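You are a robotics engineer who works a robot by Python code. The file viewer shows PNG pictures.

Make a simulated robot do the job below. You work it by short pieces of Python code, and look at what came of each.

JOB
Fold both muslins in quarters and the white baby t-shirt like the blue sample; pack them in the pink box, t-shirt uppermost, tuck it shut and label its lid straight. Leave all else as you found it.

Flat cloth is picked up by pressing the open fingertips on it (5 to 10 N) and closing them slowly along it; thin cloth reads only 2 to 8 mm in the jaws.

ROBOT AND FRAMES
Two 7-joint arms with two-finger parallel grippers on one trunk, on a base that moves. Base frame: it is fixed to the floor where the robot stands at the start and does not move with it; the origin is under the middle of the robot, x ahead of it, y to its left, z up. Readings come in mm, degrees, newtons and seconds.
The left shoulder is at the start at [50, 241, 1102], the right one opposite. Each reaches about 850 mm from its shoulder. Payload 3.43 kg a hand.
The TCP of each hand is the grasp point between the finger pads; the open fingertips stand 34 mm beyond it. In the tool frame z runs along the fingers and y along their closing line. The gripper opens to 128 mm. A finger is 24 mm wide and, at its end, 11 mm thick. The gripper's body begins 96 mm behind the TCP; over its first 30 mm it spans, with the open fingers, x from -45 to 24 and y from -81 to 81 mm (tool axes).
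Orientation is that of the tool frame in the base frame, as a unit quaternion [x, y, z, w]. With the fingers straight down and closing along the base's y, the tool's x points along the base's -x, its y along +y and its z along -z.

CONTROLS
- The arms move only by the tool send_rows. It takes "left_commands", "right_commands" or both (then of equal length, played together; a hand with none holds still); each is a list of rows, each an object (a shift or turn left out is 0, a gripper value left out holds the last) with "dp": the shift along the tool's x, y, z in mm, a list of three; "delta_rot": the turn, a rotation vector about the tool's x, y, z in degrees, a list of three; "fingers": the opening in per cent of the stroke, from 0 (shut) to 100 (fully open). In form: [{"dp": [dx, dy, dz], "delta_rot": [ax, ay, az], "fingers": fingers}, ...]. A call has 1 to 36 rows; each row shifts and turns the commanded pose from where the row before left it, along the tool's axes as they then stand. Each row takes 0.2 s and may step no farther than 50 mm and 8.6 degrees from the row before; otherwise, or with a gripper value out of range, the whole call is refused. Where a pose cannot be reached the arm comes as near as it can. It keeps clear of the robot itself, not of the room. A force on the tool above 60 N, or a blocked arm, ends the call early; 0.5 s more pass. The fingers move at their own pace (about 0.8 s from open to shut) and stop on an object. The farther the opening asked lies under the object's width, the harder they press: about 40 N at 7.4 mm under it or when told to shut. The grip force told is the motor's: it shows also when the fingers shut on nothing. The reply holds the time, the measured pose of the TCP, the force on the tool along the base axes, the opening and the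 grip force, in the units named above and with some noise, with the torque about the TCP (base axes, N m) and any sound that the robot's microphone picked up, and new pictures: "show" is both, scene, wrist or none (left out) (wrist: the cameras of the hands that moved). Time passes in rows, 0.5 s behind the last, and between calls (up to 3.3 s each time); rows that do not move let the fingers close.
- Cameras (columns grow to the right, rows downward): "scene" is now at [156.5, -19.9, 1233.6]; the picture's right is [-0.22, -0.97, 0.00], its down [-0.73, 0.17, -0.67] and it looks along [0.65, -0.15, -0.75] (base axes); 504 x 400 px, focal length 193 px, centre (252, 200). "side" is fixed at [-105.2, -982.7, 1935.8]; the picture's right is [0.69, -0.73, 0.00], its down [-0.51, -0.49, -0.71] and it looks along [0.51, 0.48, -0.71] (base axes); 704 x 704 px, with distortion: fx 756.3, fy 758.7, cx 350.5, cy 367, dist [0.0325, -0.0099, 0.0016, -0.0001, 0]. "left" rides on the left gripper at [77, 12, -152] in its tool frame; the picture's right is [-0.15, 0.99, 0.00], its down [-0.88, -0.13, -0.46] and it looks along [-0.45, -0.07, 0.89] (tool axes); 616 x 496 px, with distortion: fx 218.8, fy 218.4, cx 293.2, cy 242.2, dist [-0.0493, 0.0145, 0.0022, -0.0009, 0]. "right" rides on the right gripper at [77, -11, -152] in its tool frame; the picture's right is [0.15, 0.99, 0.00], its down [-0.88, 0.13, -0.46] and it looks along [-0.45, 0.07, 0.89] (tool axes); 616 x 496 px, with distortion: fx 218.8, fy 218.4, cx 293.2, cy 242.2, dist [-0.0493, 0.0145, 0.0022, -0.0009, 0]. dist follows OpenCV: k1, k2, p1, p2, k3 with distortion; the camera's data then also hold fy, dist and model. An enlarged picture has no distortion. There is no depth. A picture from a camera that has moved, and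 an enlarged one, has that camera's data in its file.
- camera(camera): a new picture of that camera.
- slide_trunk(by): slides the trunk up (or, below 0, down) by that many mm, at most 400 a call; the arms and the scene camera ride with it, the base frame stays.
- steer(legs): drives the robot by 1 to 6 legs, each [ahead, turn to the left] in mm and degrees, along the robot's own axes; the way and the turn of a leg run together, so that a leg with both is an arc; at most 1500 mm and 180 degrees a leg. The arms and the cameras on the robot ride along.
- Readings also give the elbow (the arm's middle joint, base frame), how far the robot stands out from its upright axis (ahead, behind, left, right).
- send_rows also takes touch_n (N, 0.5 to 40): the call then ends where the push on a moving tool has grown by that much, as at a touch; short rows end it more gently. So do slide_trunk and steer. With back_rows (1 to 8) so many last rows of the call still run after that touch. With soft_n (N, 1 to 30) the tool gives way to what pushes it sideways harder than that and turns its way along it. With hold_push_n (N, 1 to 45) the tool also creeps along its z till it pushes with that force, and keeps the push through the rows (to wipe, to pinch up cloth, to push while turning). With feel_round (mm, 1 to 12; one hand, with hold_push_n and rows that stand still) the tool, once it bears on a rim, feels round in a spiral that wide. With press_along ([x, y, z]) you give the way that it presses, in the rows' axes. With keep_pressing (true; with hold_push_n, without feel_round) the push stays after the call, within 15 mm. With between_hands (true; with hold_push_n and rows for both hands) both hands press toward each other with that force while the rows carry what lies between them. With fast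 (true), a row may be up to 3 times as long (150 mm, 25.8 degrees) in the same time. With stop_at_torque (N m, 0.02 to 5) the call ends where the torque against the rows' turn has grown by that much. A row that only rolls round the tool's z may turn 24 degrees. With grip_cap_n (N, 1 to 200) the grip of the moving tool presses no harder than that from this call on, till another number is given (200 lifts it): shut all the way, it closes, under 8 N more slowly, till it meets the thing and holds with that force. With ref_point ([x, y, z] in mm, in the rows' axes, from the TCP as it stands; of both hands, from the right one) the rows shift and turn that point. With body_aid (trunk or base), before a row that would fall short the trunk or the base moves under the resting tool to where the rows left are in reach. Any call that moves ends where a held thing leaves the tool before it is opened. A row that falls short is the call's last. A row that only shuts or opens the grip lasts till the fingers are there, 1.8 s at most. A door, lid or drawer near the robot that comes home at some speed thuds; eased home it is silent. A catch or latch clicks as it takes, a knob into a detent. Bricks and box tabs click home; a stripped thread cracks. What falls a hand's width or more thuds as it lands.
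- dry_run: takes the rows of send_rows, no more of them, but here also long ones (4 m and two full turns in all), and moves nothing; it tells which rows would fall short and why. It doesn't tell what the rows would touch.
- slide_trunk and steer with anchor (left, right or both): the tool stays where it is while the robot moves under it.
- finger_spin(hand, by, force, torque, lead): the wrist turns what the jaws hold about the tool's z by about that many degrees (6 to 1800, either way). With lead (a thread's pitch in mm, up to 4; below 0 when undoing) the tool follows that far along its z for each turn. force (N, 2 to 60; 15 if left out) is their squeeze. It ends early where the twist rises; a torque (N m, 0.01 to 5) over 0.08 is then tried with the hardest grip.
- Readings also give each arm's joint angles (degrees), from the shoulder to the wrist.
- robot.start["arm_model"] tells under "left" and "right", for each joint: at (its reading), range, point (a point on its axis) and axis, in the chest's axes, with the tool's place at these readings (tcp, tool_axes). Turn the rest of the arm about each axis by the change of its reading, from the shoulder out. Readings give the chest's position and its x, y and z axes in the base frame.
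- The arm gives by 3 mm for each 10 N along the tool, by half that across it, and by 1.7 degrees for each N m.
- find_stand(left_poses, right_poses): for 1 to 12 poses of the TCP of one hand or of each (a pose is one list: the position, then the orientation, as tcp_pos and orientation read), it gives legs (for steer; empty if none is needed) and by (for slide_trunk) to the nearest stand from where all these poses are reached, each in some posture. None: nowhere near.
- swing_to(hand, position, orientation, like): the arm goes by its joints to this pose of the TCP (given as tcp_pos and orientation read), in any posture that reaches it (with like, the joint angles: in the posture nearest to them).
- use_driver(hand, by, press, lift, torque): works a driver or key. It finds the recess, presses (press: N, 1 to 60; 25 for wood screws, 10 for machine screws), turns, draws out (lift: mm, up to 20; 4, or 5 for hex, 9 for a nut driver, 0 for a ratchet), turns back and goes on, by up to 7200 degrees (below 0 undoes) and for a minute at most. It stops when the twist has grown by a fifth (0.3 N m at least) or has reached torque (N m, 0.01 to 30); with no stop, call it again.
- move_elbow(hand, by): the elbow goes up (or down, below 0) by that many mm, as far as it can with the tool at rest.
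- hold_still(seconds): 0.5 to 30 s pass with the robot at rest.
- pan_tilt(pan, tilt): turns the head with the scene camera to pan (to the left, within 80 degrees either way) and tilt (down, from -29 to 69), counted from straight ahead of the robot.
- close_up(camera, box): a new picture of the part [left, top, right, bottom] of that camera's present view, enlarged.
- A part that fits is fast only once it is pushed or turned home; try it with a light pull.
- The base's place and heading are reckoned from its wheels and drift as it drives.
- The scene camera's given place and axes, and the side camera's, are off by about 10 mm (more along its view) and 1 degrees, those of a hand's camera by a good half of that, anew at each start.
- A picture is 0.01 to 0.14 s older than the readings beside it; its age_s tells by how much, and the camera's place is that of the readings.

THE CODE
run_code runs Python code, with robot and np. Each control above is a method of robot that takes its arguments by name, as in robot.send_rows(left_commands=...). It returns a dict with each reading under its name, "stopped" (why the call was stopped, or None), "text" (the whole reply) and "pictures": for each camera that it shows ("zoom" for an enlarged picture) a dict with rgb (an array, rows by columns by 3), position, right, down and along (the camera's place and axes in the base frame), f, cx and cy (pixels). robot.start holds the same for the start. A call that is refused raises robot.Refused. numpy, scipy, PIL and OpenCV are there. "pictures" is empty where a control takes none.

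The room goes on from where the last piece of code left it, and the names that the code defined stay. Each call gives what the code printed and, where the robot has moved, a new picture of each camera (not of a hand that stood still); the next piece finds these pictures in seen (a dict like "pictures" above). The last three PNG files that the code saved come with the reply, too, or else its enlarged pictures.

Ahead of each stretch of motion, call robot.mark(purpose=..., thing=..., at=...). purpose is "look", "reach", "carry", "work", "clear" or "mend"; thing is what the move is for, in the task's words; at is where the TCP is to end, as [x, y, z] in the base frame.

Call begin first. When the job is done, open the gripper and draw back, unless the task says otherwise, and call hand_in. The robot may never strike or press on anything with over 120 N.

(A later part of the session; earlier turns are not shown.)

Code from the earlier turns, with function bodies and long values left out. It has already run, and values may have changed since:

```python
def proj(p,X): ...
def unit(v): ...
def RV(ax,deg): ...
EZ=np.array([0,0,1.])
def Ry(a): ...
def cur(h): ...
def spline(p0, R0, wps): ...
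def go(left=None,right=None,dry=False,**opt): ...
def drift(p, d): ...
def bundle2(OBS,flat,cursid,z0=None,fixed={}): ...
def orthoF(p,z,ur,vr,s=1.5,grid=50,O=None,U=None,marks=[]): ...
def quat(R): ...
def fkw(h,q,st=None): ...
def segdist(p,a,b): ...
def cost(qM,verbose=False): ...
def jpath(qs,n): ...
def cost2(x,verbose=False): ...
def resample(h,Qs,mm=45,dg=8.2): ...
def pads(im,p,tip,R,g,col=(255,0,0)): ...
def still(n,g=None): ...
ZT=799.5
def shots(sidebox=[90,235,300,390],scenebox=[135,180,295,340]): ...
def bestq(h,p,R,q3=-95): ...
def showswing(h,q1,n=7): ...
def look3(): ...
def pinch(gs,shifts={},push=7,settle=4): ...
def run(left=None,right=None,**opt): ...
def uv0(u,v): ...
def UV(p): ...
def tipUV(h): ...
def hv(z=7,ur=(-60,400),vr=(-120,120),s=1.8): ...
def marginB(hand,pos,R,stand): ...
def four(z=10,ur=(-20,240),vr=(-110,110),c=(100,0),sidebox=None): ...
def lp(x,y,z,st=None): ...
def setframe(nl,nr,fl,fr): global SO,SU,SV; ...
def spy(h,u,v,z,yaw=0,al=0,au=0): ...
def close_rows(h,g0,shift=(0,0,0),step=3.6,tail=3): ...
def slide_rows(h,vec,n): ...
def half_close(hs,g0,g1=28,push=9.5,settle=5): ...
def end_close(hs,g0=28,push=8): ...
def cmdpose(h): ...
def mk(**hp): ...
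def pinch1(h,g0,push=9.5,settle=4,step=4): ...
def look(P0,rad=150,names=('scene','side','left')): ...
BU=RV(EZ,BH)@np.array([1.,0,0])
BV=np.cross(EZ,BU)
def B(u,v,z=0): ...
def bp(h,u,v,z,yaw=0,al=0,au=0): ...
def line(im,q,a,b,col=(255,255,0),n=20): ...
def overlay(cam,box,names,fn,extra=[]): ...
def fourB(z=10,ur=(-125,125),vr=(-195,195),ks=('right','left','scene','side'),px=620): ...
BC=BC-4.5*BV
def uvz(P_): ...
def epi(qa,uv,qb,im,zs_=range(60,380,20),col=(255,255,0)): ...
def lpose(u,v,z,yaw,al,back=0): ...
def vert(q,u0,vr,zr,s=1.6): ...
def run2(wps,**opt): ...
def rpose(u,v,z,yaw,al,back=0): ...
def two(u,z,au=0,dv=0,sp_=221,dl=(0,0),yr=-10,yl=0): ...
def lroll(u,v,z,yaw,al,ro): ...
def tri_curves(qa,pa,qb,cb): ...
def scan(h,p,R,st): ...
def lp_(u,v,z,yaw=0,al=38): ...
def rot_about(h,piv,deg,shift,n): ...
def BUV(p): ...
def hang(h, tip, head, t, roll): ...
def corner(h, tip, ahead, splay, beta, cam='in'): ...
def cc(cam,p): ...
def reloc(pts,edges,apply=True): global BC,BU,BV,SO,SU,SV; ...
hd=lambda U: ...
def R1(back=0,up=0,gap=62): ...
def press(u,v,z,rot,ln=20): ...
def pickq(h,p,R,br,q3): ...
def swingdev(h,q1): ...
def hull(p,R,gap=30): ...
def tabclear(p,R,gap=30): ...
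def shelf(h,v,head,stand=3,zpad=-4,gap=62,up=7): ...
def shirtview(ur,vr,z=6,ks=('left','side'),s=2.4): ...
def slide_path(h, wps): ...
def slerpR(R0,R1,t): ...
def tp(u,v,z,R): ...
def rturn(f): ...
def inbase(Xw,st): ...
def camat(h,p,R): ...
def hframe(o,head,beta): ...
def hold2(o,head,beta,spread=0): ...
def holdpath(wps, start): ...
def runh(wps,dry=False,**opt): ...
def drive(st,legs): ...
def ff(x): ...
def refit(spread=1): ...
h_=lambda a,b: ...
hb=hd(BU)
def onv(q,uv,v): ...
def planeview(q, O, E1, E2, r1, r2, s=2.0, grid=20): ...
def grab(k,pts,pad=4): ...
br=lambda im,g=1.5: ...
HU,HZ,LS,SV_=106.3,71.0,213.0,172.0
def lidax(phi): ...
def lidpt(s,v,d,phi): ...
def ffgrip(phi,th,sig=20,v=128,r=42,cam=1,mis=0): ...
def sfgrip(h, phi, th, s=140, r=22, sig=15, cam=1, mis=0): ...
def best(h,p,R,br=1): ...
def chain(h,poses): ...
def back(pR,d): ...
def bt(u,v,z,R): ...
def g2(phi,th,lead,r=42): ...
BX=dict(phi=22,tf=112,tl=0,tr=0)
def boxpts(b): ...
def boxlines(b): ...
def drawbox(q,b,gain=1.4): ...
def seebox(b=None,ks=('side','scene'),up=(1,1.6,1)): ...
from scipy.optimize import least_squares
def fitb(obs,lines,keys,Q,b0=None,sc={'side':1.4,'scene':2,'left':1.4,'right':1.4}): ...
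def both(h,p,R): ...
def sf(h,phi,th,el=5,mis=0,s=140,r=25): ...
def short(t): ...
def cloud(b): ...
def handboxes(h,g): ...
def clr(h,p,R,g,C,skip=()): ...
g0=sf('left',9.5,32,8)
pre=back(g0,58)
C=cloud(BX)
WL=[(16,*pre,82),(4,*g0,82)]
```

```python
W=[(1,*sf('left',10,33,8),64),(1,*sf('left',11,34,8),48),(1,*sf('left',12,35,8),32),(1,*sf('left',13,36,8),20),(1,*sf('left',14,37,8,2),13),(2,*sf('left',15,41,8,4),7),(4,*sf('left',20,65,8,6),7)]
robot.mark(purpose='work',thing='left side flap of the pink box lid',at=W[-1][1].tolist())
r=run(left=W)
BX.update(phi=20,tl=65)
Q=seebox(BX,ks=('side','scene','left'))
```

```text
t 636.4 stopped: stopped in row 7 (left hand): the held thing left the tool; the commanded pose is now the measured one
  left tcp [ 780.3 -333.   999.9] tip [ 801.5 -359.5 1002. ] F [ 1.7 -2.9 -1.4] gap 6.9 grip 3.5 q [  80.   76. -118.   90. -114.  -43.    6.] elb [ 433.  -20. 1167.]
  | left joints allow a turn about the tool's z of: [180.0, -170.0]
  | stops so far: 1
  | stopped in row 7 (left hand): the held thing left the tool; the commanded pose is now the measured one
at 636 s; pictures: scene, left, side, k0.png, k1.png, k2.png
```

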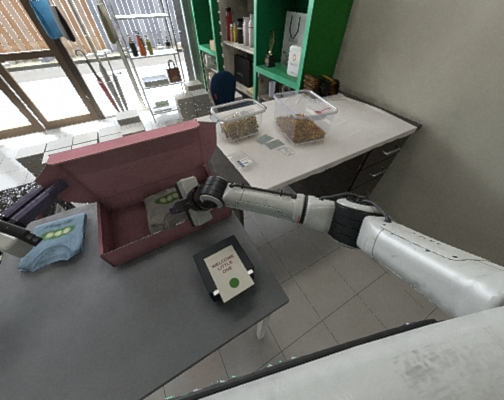

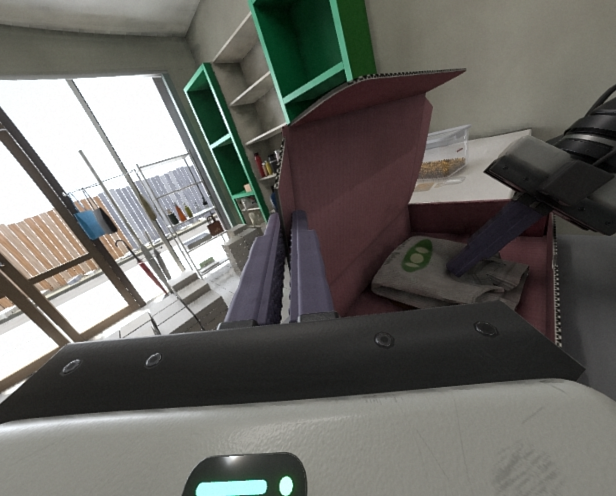

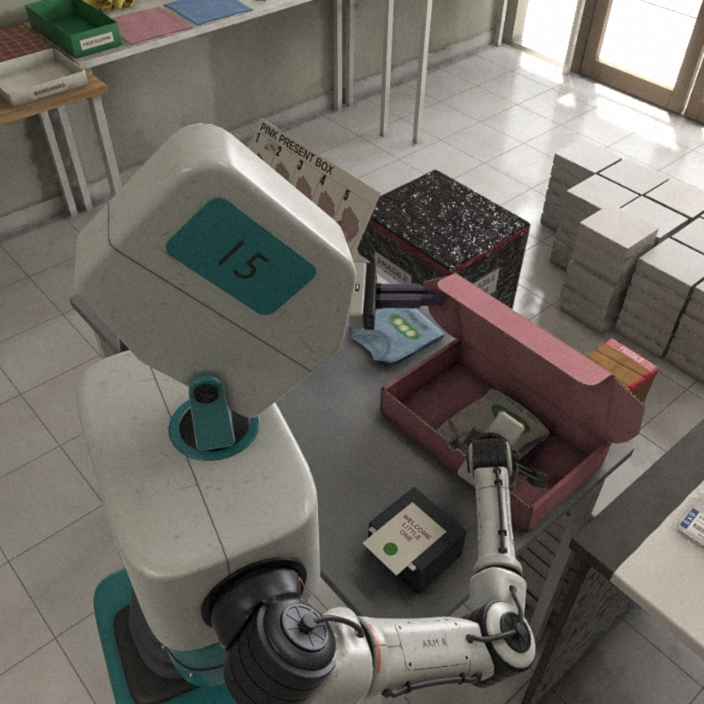

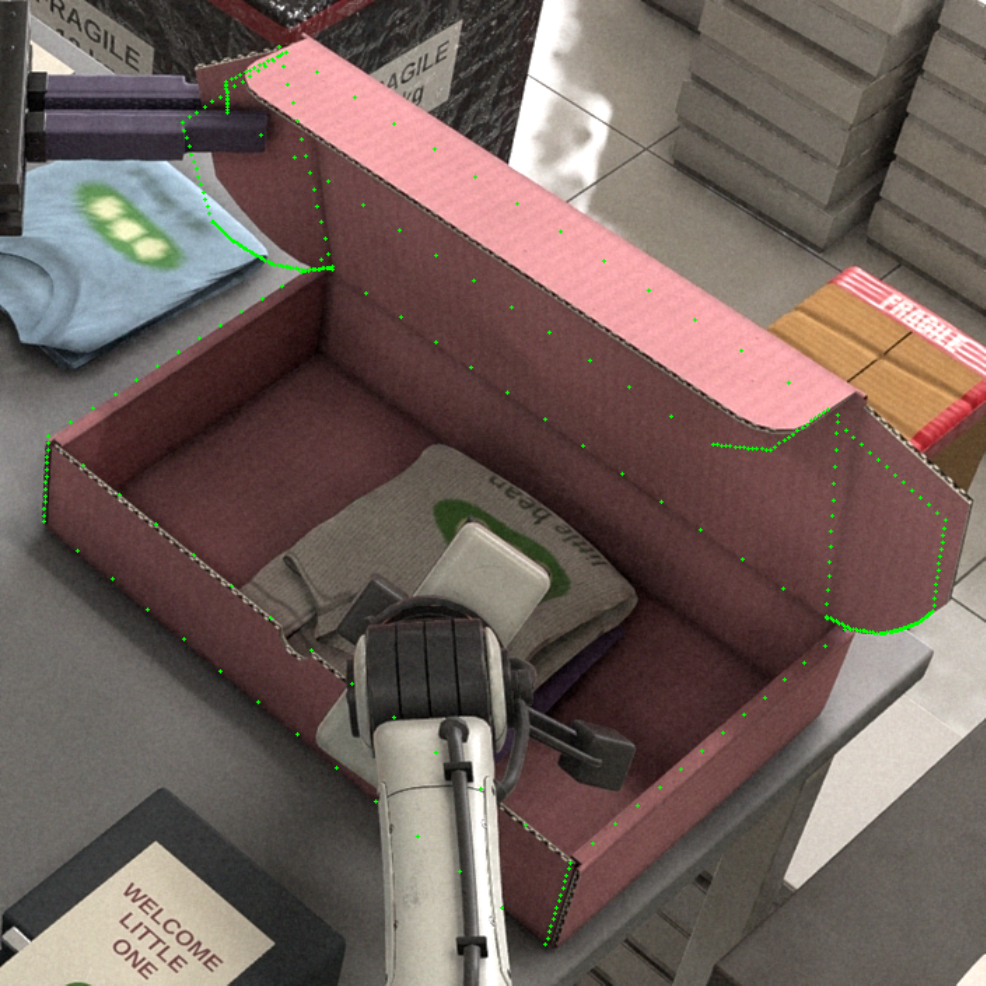

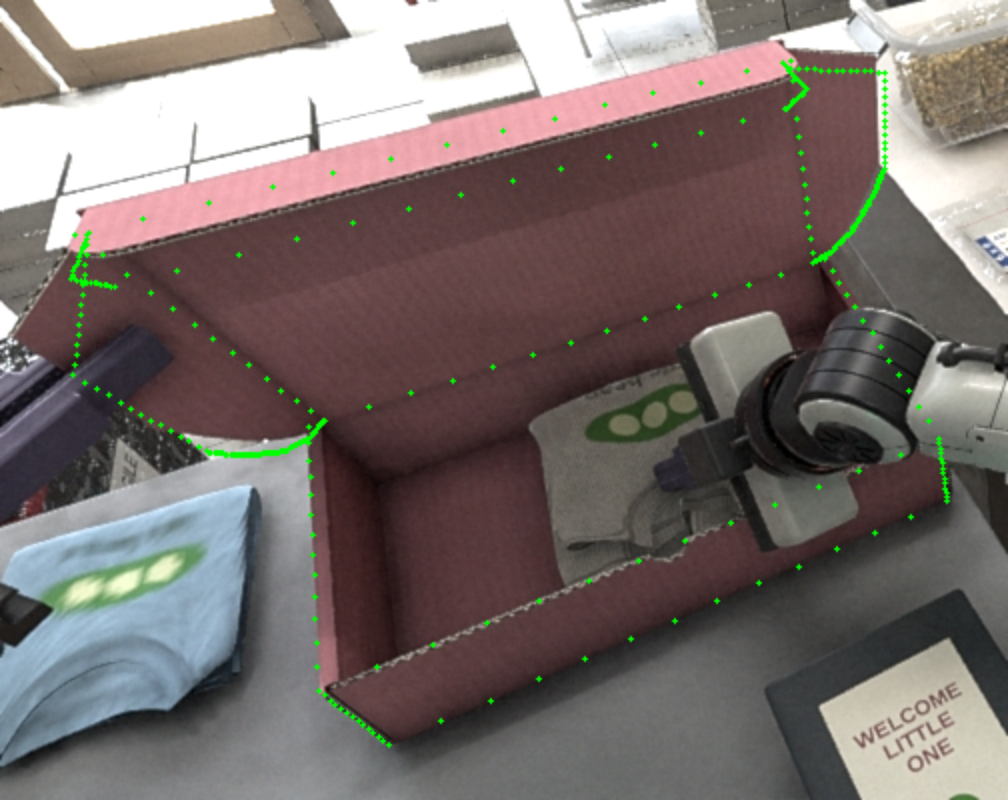

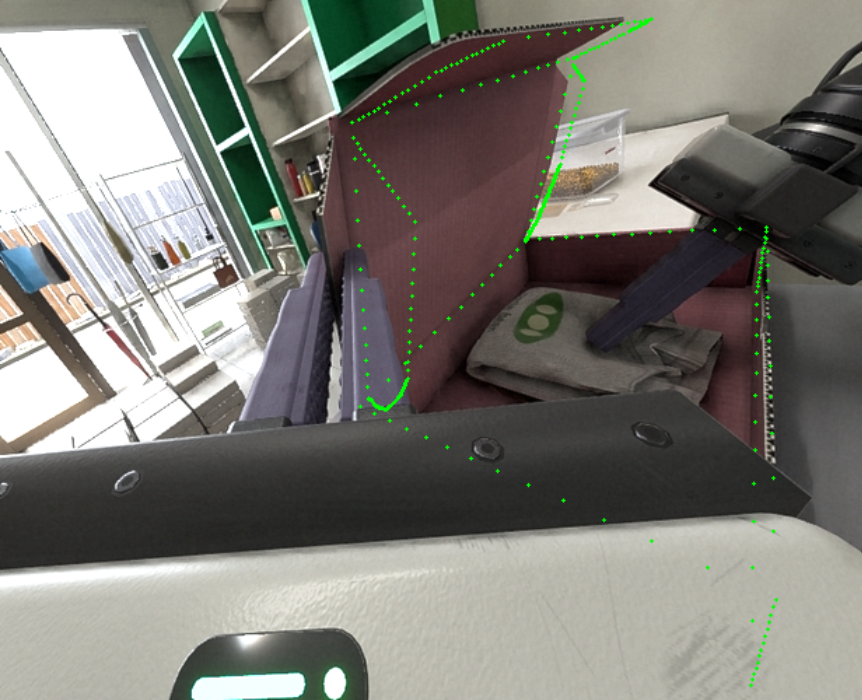

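```python
print(BC,BU,BV,hb)
def setbox(x,y,h):
    global BC,BU,BV,hb
    BC=np.array([x,y,0.]); hb=h; BU=RV(EZ,h)@np.array([1.,0,0]); BV=np.cross(EZ,BU)
def fitall(obs,lines,keys,Q,b0=None,sc={'side':1.4,'scene':2,'left':1.4,'right':1.4},apply=False):
    b0=dict(b0 or BX); old=(BC[0],BC[1],hb)
    def res(x):
        setbox(*x[:3]); b=dict(b0); b.update(zip(keys,x[3:])); N=boxpts(b); e=[]
        for k,n,uv in obs: e+=list(proj(Q[k],[N[n]])[0]*sc[k]-uv)
        for k,n1,n2,uv in lines:
            a,c=proj(Q[k],[N[n1],N[n2]])*sc[k]; d=unit(c-a); w=np.array(uv)-a; e.append(d[0]*w[1]-d[1]*w[0])
        return np.array(e)
    s=least_squares(res,list(old)+[b0[k] for k in keys]); e=res(s.x)
    print('box',s.x[:3].round(1),'was',np.round(old,1),dict(zip(keys,s.x[3:].round(1).tolist())),e.round(0)); b0.update(zip(keys,s.x[3:].tolist()))
    if apply: BX.update(b0)
    else: setbox(*old)
    return b0
fitall([('side','rimFL',(52,436)),('side','rimFR',(580,863)),('side','botFR',(556,944)),('side','f0L',(308,38)),('side','f0R',(857,394)),('side','topR',(971,498)),('side','topL',(197,67)),
 ('scene','rimFL',(325,688)),('scene','botFL',(393,742)),('scene','f0L',(85,211)),('scene','topR',(877,57)),('scene','topL',(12,338)),('left','f0L',(336,117)),('left','f0R',(560,62))],[],['phi','tl','tr'],Q,dict(BX,phi=15,tl=38),apply=True)
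Q=seebox(BX,ks=('side','scene','left'))
```

```text
[ 727.  -544.2    0. ] [ 1.  -0.1  0. ] [0.1 1.  0. ] -6.139681962698217
box [ 728.7 -546.8   -5.8] was [ 727.  -544.2   -6.1] {'phi': 16.5, 'tl': 39.0, 'tr': 0.3} [ 1.  2. -1. -1. -2. -0. -1. -1. -3. -5. -0.  2. -4.  0. -1. -2.  0. -2.
  5. -3.  0. -3. -0. -1.  5.  2. -3. -3.]
at 636 s; pictures: k0.png, k1.png, k2.png
```

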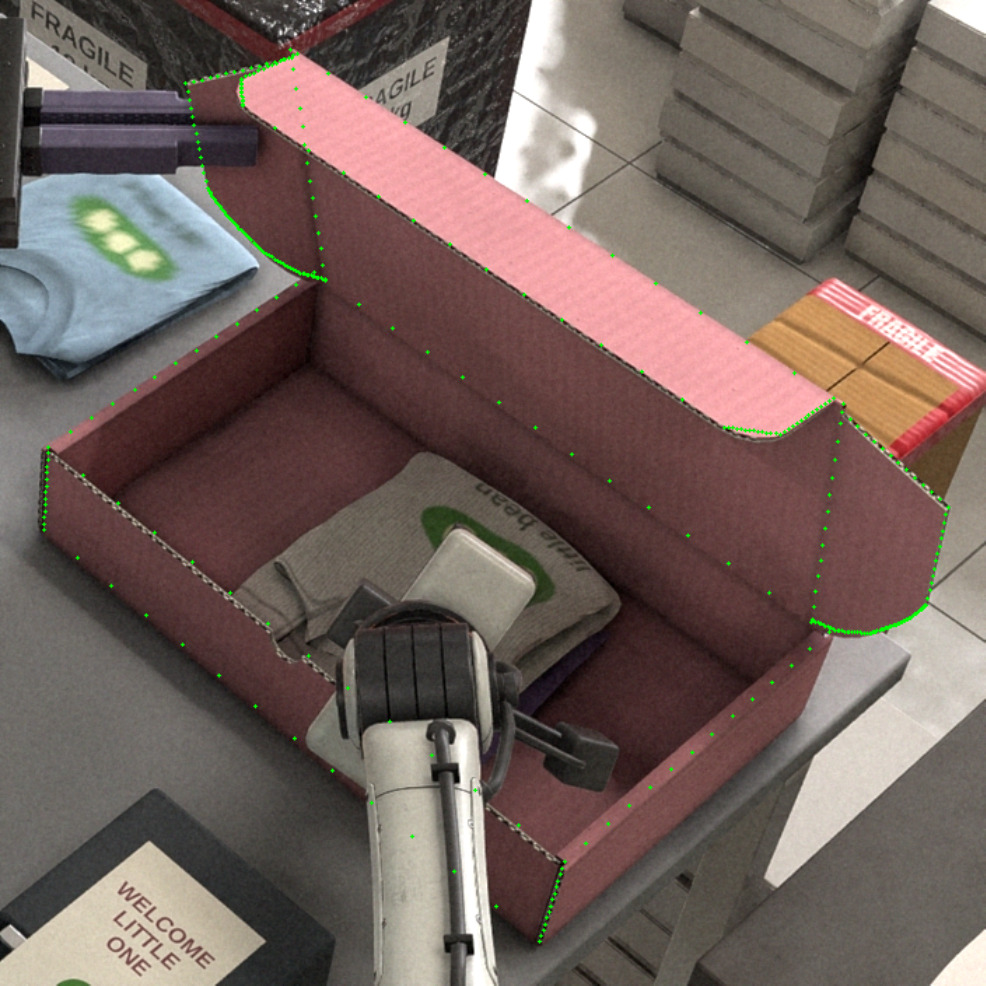

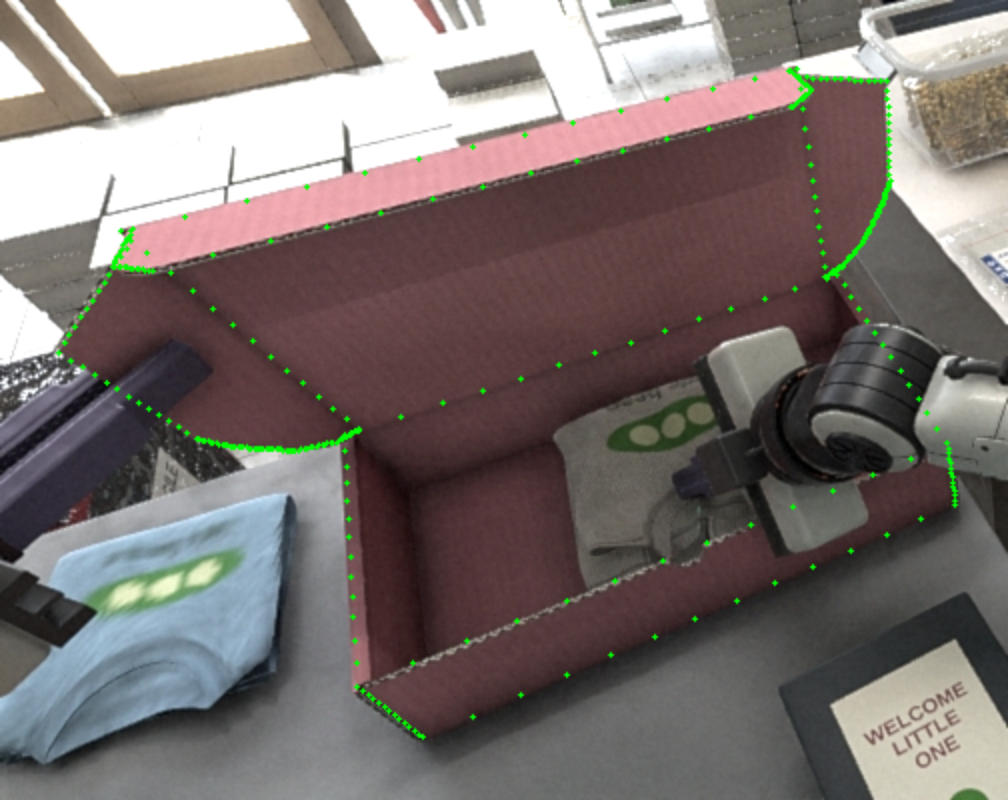

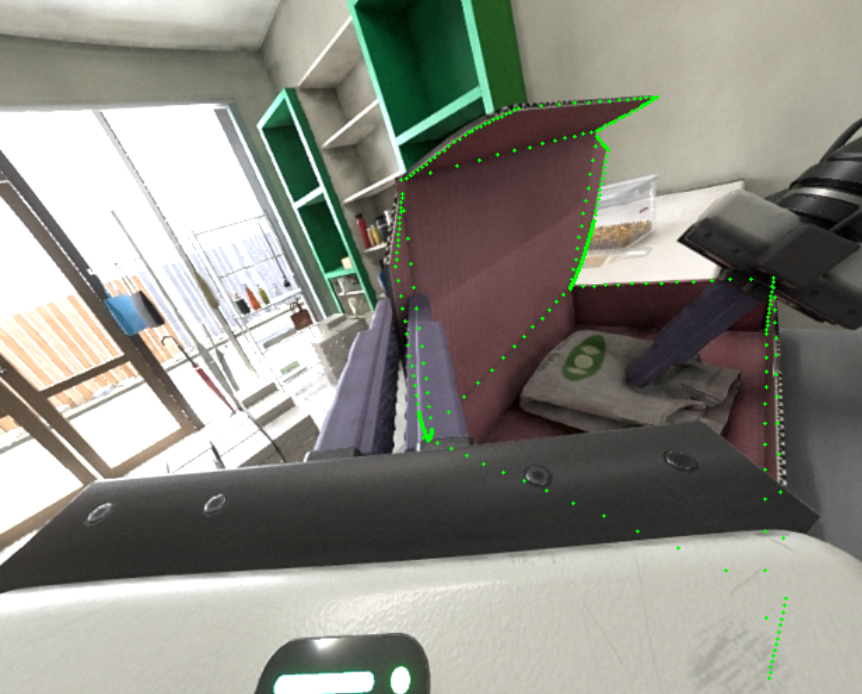

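```python
def sf(h,phi,th,el=5,mis=0,s=140,r=25,dv=0):
    p,R=sfgrip(h,phi,th,s=s,r=r,sig=phi-el,cam=1,mis=mis); return p+dv*BV,R
W=[(4,*sf('left',21,66,8,6,dv=2),None),(5,*sf('left',26,97,7,7,dv=1.5),None)]
robot.mark(purpose='work',thing='left side flap of the pink box lid',at=W[-1][1].tolist())
r=run(left=W)
BX.update(phi=26,tl=96)
Q=seebox(BX,ks=('side','scene','left'))
```

```text
t 638.5 stopped: None
  left tcp [ 735.5 -383.5  981.9] tip [ 769.  -379.2  985.6] F [ 3.6 -1.3  0. ] gap 6.7 grip 2.0 q [  61.   47. -101.  110.  -34. -102.  -63.] elb [ 501. -138. 1077.]
  | left joints allow a turn about the tool's z of: [140.0, -270.0]
  | stops so far: 1
at 638 s; pictures: scene, left, side, k0.png, k1.png, k2.png
```

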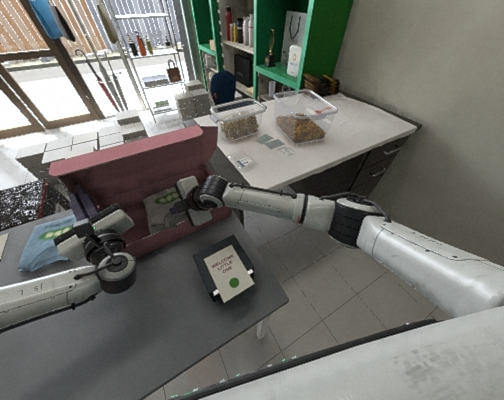

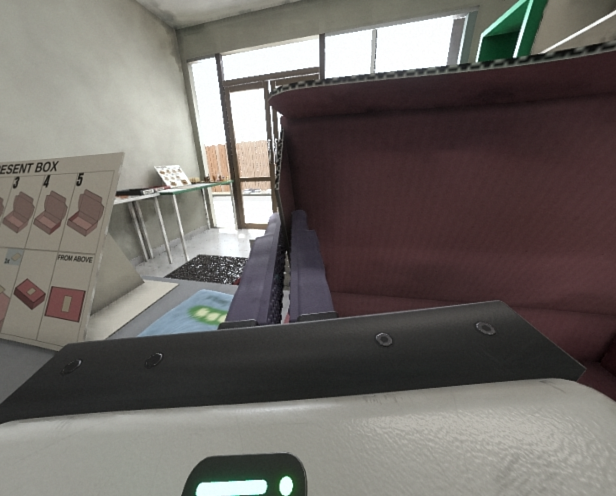

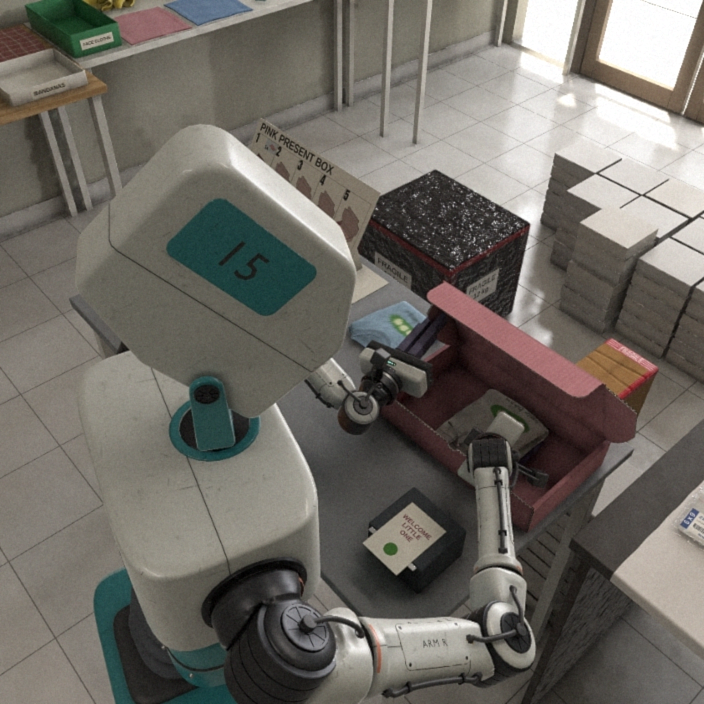

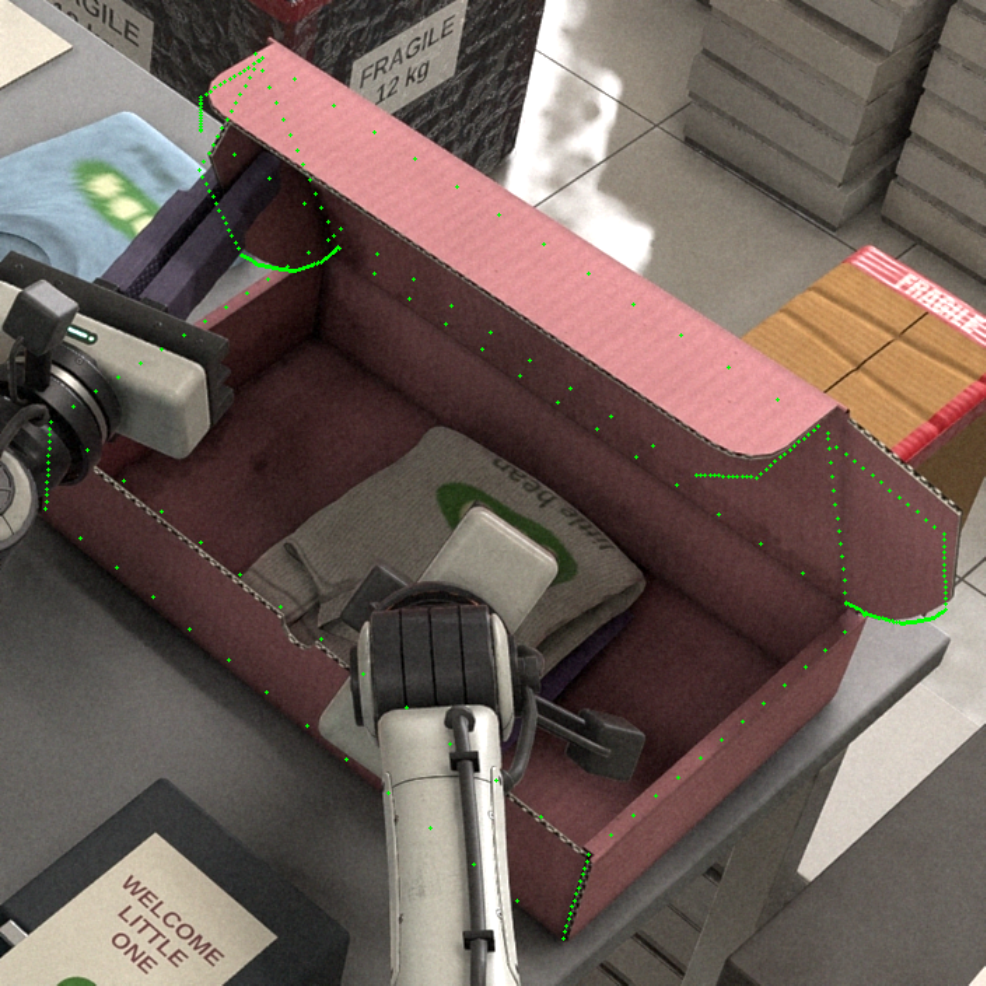

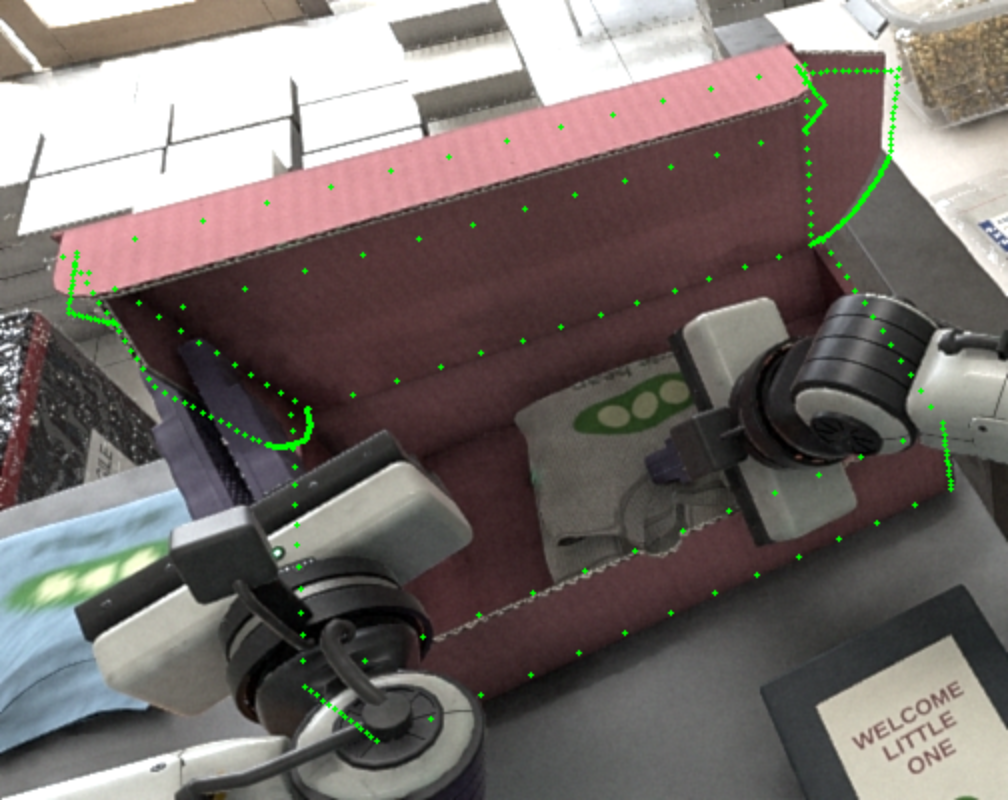

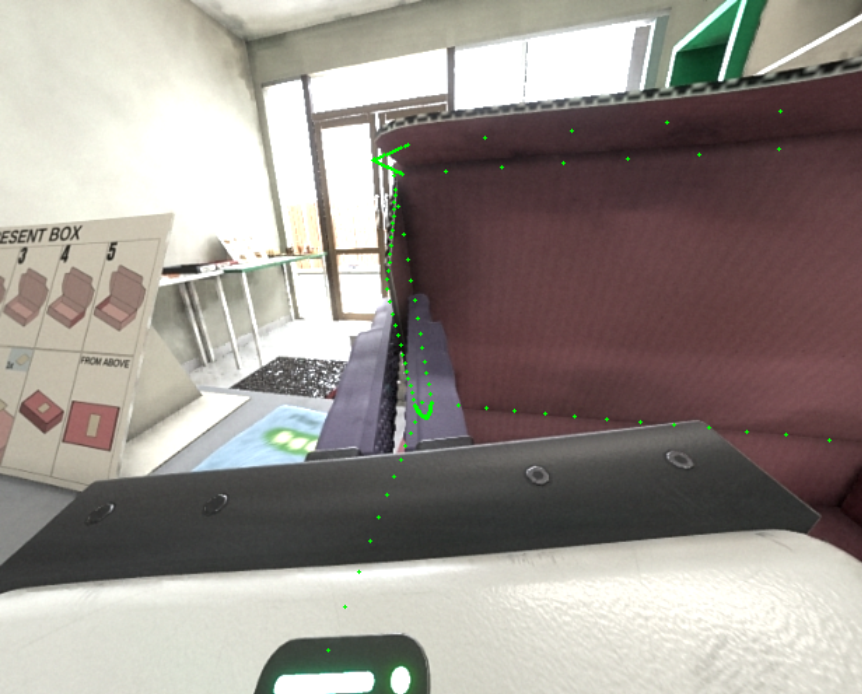

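```python
fitall([('side','rimFR',(591,854)),('side','botFR',(568,937)),('side','f0L',(274,44)),('side','f0R',(838,407)),('side','topR',(961,514)),('side','topL',(209,157)),
 ('scene','f0L',(63,232)),('scene','topR',(885,54)),('scene','f0R',(788,44))],[('side','f2L','f2R',(240,128)),('side','f2L','f2R',(720,449))],['phi','tl','tf'],Q,dict(BX,phi=22),apply=True)
def lidc(p,phi):
    es,ed=lidax(phi); d=np.array(p)-B(HU,0,HZ); return np.array([d@es,d@BV,d@ed])
p,R=cur('left'); print(lidc(p+34*R[:,2],BX['phi']))
def about(pR,c,ax,ang):
    M=RV(ax,ang); return c+M@(pR[0]-c),M@pR[1]
c=p+22*R[:,2]; C=cloud(BX)
for a in (0,15,25,30,35):
    q=about((p,R),c,BV,a); print(a,q[1][:,2].round(2),lidc(q[0]+34*q[1][:,2],BX['phi']),clr('left',*q,3,C,skip=('sl',))[:2])
q=about((p,R),c,BV,30); H0=B(HU,0,HZ); P=[q]
for f in (32,42,52,56,60):
    P.append(about(q,H0,BV,-(f-BX['phi']))); print(f,BUV(P[-1][0]),P[-1][1][:,2].round(2),clr('left',*P[-1],3,cloud(dict(BX,phi=f)),skip=('sl',))[:2],hull(*P[-1])[:,2].min()-ZT)
print(short(chain('left',P)))
```

```text
box [ 727.4 -546.6   -5. ] was [ 728.7 -546.8   -5.8] {'phi': 22.6, 'tl': 97.6, 'tf': 65.6} [ 2.  1. -2.  1. -1. -1. -1. -3. -0. -2.  1. -1.  5.  2.  3. -0. -3.  4.
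 -0.  0.]
[136.8 170.3  28.9]
0 [1.  0.1 0.1] [136.8 170.3  28.9] [(22.8, 'f+', 'lid'), (26.1, 'f-', 'lid')]
15 [ 1.   0.1 -0.1] [134.  170.3  30.1] [(21.2, 'f+', 'lid'), (24.5, 'f-', 'lid')]
25 [ 0.9  0.1 -0.3] [132.3 170.3  31.3] [(21.0, 'f+', 'lid'), (24.0, 'f-', 'lid')]
30 [ 0.9  0.1 -0.4] [131.6 170.3  32. ] [(20.9, 'f+', 'lid'), (24.0, 'f-', 'lid')]
35 [ 0.9  0.1 -0.5] [130.9 170.3  32.8] [(21.1, 'f+', 'lid'), (22.2, 'body', 'ff')]
32 [-22.8 163.2 173.7] [ 1.   0.1 -0.2] [(20.9, 'f+', 'lid'), (24.0, 'f-', 'lid')] 151.2019874270295
42 [-38.7 163.2 149.8] [ 1.   0.1 -0.1] [(20.9, 'f+', 'lid'), (24.0, 'f-', 'lid')] 106.84148857369769
52 [-50.2 163.2 123.4] [1.  0.1 0.1] [(15.3, 'body', 'wall'), (20.9, 'f+', 'lid')] 50.48727664791909
56 [-53.5 163.2 112.3] [1.  0.1 0.2] [(14.7, 'body', 'wall'), (17.6, 'f-b', 'wall')] 24.024048256668493
60 [-55.9 163.2 101.1] [1.  0.1 0.2] [(2.9, 'f-b', 'wall'), (4.8, 'f+b', 'wall')] -2.2103180196946823
every row is in reach
at 638 s; pictures: scene, side
```

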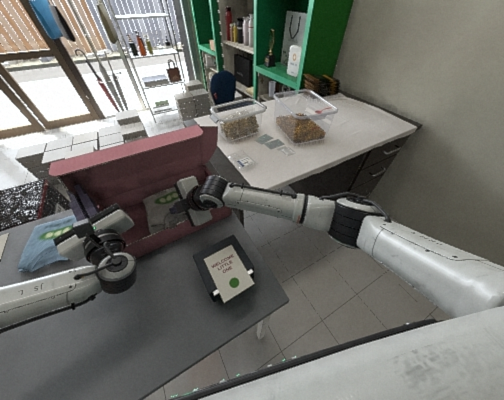

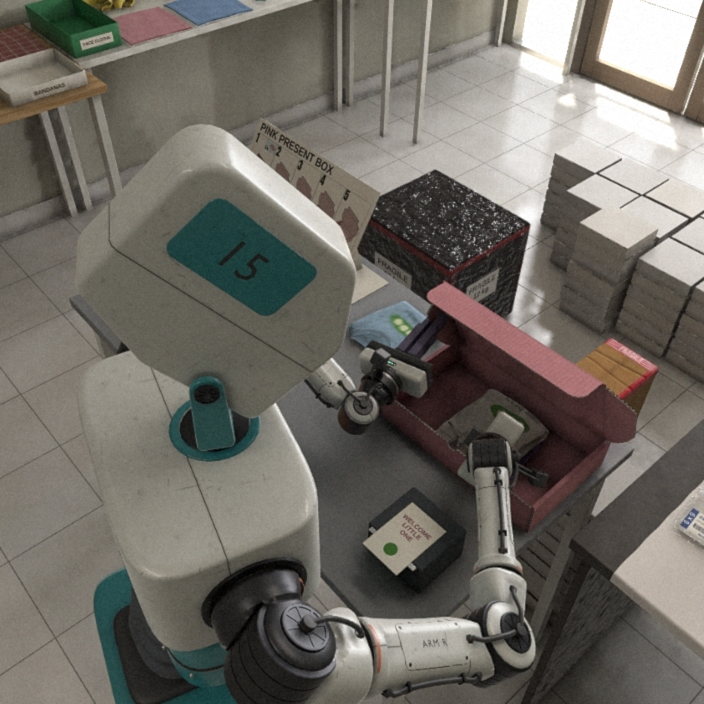

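```python
q=sf('left',23,97,6,0,s=137,r=29,dv=1.0)
robot.mark(purpose='work',thing='left side flap of the pink box lid',at=q[0].tolist())
r=run(left=[(2,*q,2.8),(2,*q,2.8)])
```

```text
t 640.1 stopped: None
  left tcp [ 733.8 -381.   981.7] tip [ 767.6 -379.9  985.1] F [ 2.8 -1.1 -1.7] gap 3.0 grip 2.0 q [  62.   51. -103.  113.  -36.  -96.  -64.] elb [ 495. -118. 1087.]
  | left joints allow a turn about the tool's z of: [130.0, -280.0]
  | stops so far: 1
at 640 s; pictures: scene, left, side
```

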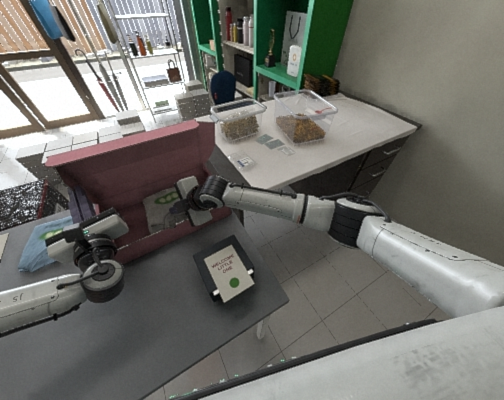

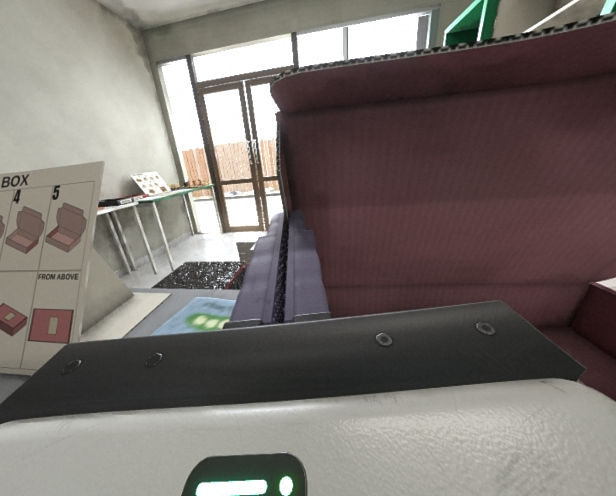

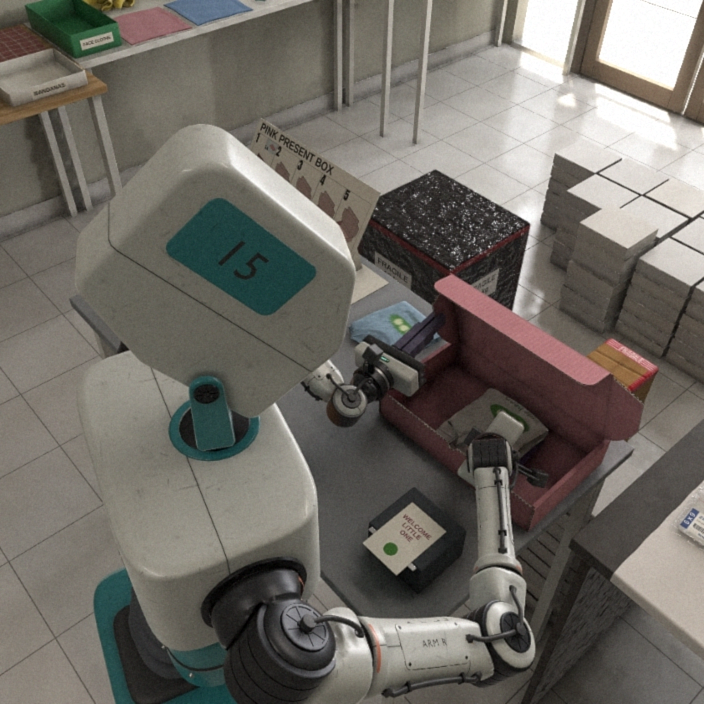

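```python
BX.update(phi=17,tl=97)
Q=seebox(BX,ks=('side','scene','left'))
```

```text
at 640 s; pictures: k0.png, k1.png, k2.png
```

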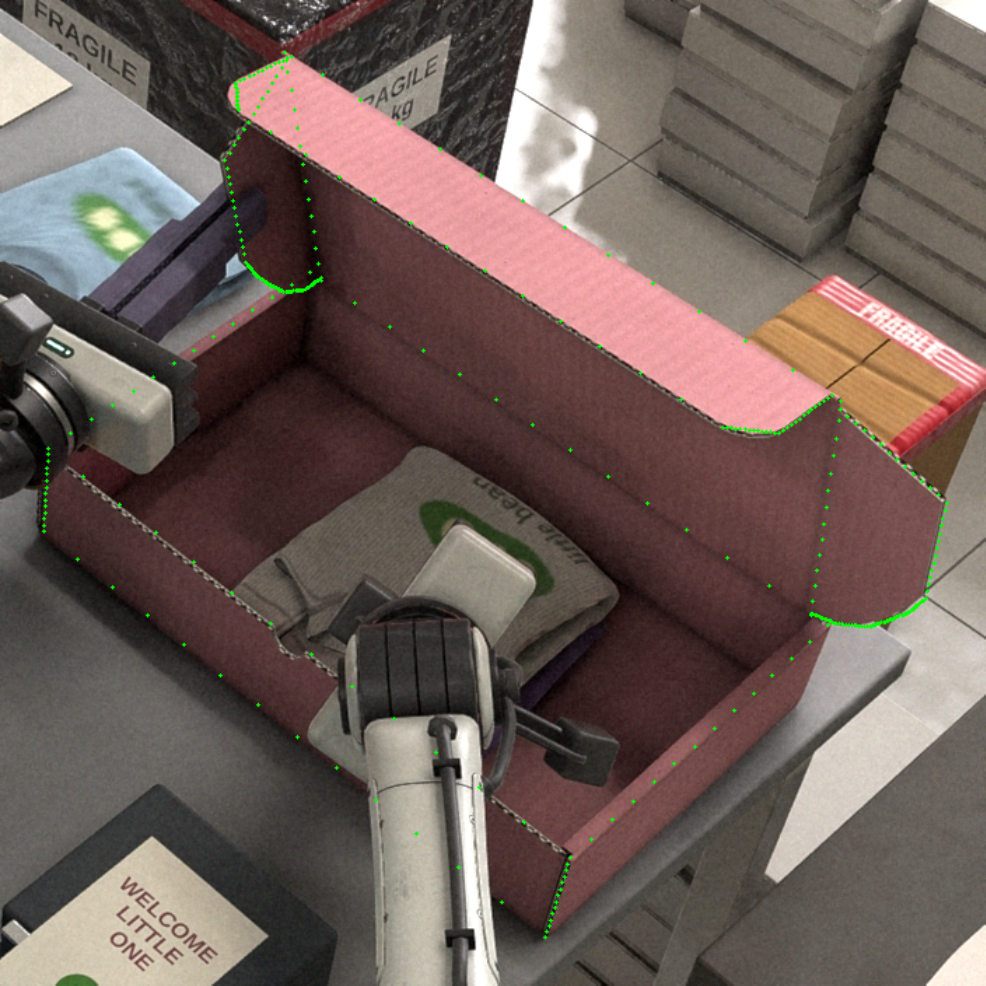

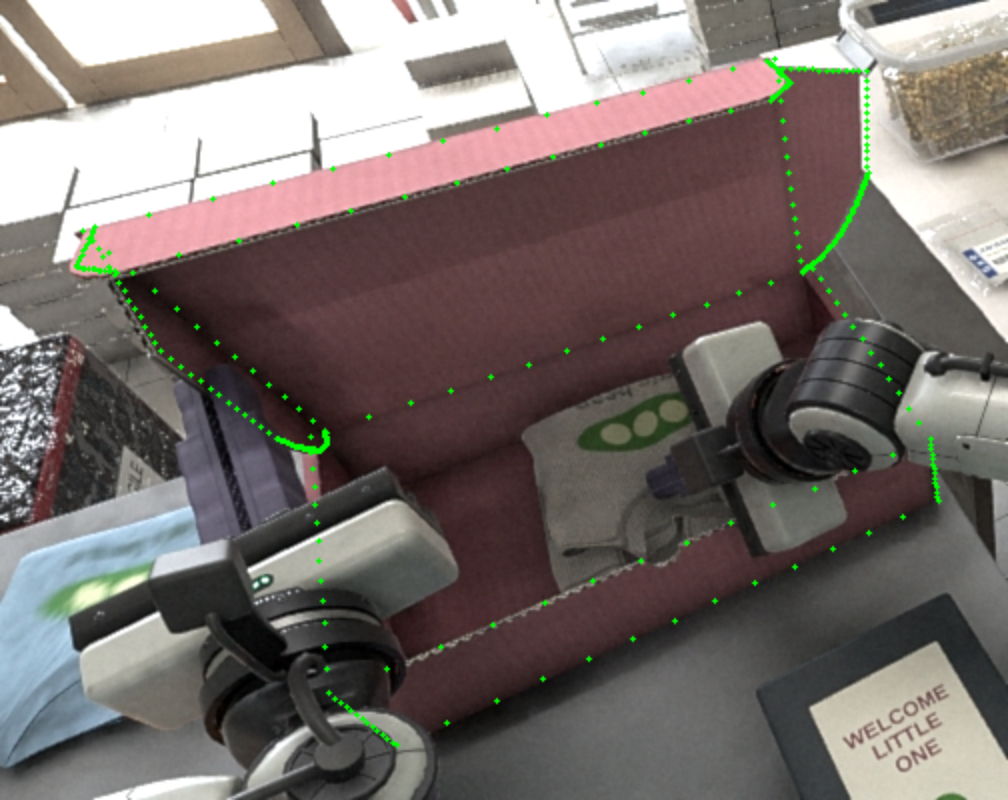

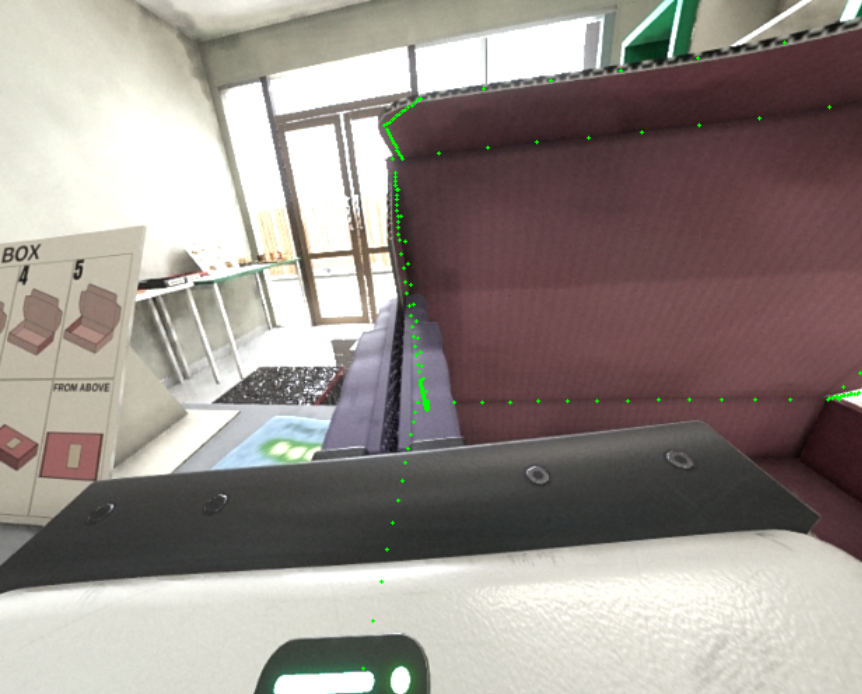

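```python
def sg(h,phi,th,sig,mis=0,s=134,r=24,dv=0):
    p,R=sfgrip(h,phi,th,s=s,r=r,sig=sig,cam=1,mis=mis); return p+dv*BV,R
for sig in (45,50,55):
  for s_,r_ in ((134,24),(128,22),(134,15)):
    P=[sg('left',f,96,sig,s=s_,r=r_,dv=2) for f in (11,25,40,52,56)]
    print(sig,s_,r_,clr('left',*P[0],6,cloud(dict(BX,phi=11)),skip=('sl',))[:3],[(clr('left',*q,3,cloud(dict(BX,phi=f)),skip=('sl','lid','ff'))[0],round(hull(*q)[:,2].min()-ZT)) for q,f in zip(P[3:],(52,56))],short(chain('left',P))[:90])
```

```text
45 134 24 [(14.0, 'f+', 'lid'), (16.1, 'f-', 'lid'), (33.8, 'body', 'ff')] [((26.0, 'body', 'wall'), 53), ((23.7, 'f-b', 'wall'), 27)] every row is in reach
45 128 22 [(12.1, 'f+', 'lid'), (14.3, 'f-', 'lid'), (31.5, 'body', 'ff')] [((19.8, 'body', 'wall'), 51), ((18.5, 'body', 'wall'), 25)] every row is in reach
45 134 15 [(5.1, 'f+', 'lid'), (8.1, 'f-', 'lid'), (24.9, 'body', 'ff')] [((25.5, 'body', 'wall'), 60), ((18.7, 'body', 'wall'), 34)] every row is in reach
50 134 24 [(13.3, 'f+', 'lid'), (15.5, 'f-', 'lid'), (26.0, 'body', 'ff')] [((36.0, 'body', 'wall'), 76), ((29.6, 'body', 'wall'), 49)] every row is in reach
50 128 22 [(11.5, 'f+', 'lid'), (13.7, 'f-', 'lid'), (22.3, 'body', 'ff')] [((30.0, 'body', 'wall'), 74), ((23.4, 'body', 'wall'), 47)] every row is in reach
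50 134 15 [(4.6, 'f+', 'lid'), (7.6, 'f-', 'lid'), (18.2, 'body', 'ff')] [((36.0, 'body', 'wall'), 83), ((27.3, 'body', 'wall'), 57)] every row is in reach
55 134 24 [(12.8, 'f+', 'lid'), (15.0, 'f-', 'lid'), (18.0, 'f+b', 'ff')] [((46.0, 'body', 'wall'), 90), ((37.6, 'body', 'wall'), 72)] every row is in reach
55 128 22 [(11.0, 'f+', 'lid'), (13.2, 'f-', 'lid'), (15.1, 'body', 'ff')] [((40.0, 'body', 'wall'), 88), ((31.4, 'body', 'wall'), 70)] every row is in reach
55 134 15 [(4.3, 'f+', 'lid'), (7.4, 'f-', 'lid'), (10.6, 'f+b', 'ff')] [((46.3, 'body', 'wall'), 97), ((37.2, 'body', 'wall'), 79)] every row is in reach
at 640 s; pictures: scene, side
```

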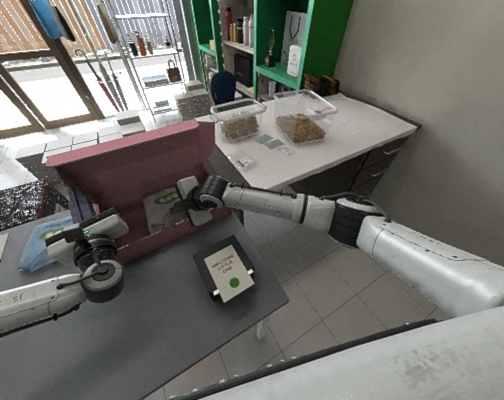

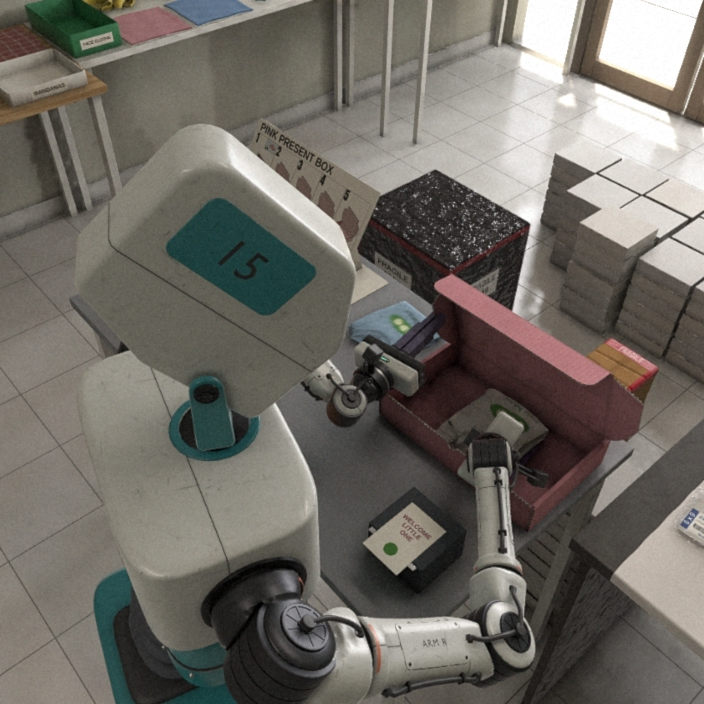

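```python
qm=sg('left',14,96,30,s=137,r=33,dv=2); q=sg('left',10,96,54,s=136,r=22,dv=2)
robot.mark(purpose='mend',thing='left side flap of the pink box lid',at=q[0].tolist())
r=run(left=[(3,*qm,None),(4,*q,6.5)])
BX.update(phi=10,tl=93)
Q=seebox(BX,ks=('side','scene','left'))
```

```text
t 641.9 stopped: None
  left tcp [ 779.2 -379.8 1024.1] tip [ 803.5 -380.1 1000.3] F [ 0.5  0.8 -2.7] gap 7.4 grip 0.7 q [  85.   58.  -84.  109.   44.  -79. -102.] elb [ 503.  -98. 1177.]
  | left joints allow a turn about the tool's z of: [80.0, -350.0]
  | stops so far: 1
at 643 s; pictures: scene, left, side, k0.png, k1.png, k2.png
```

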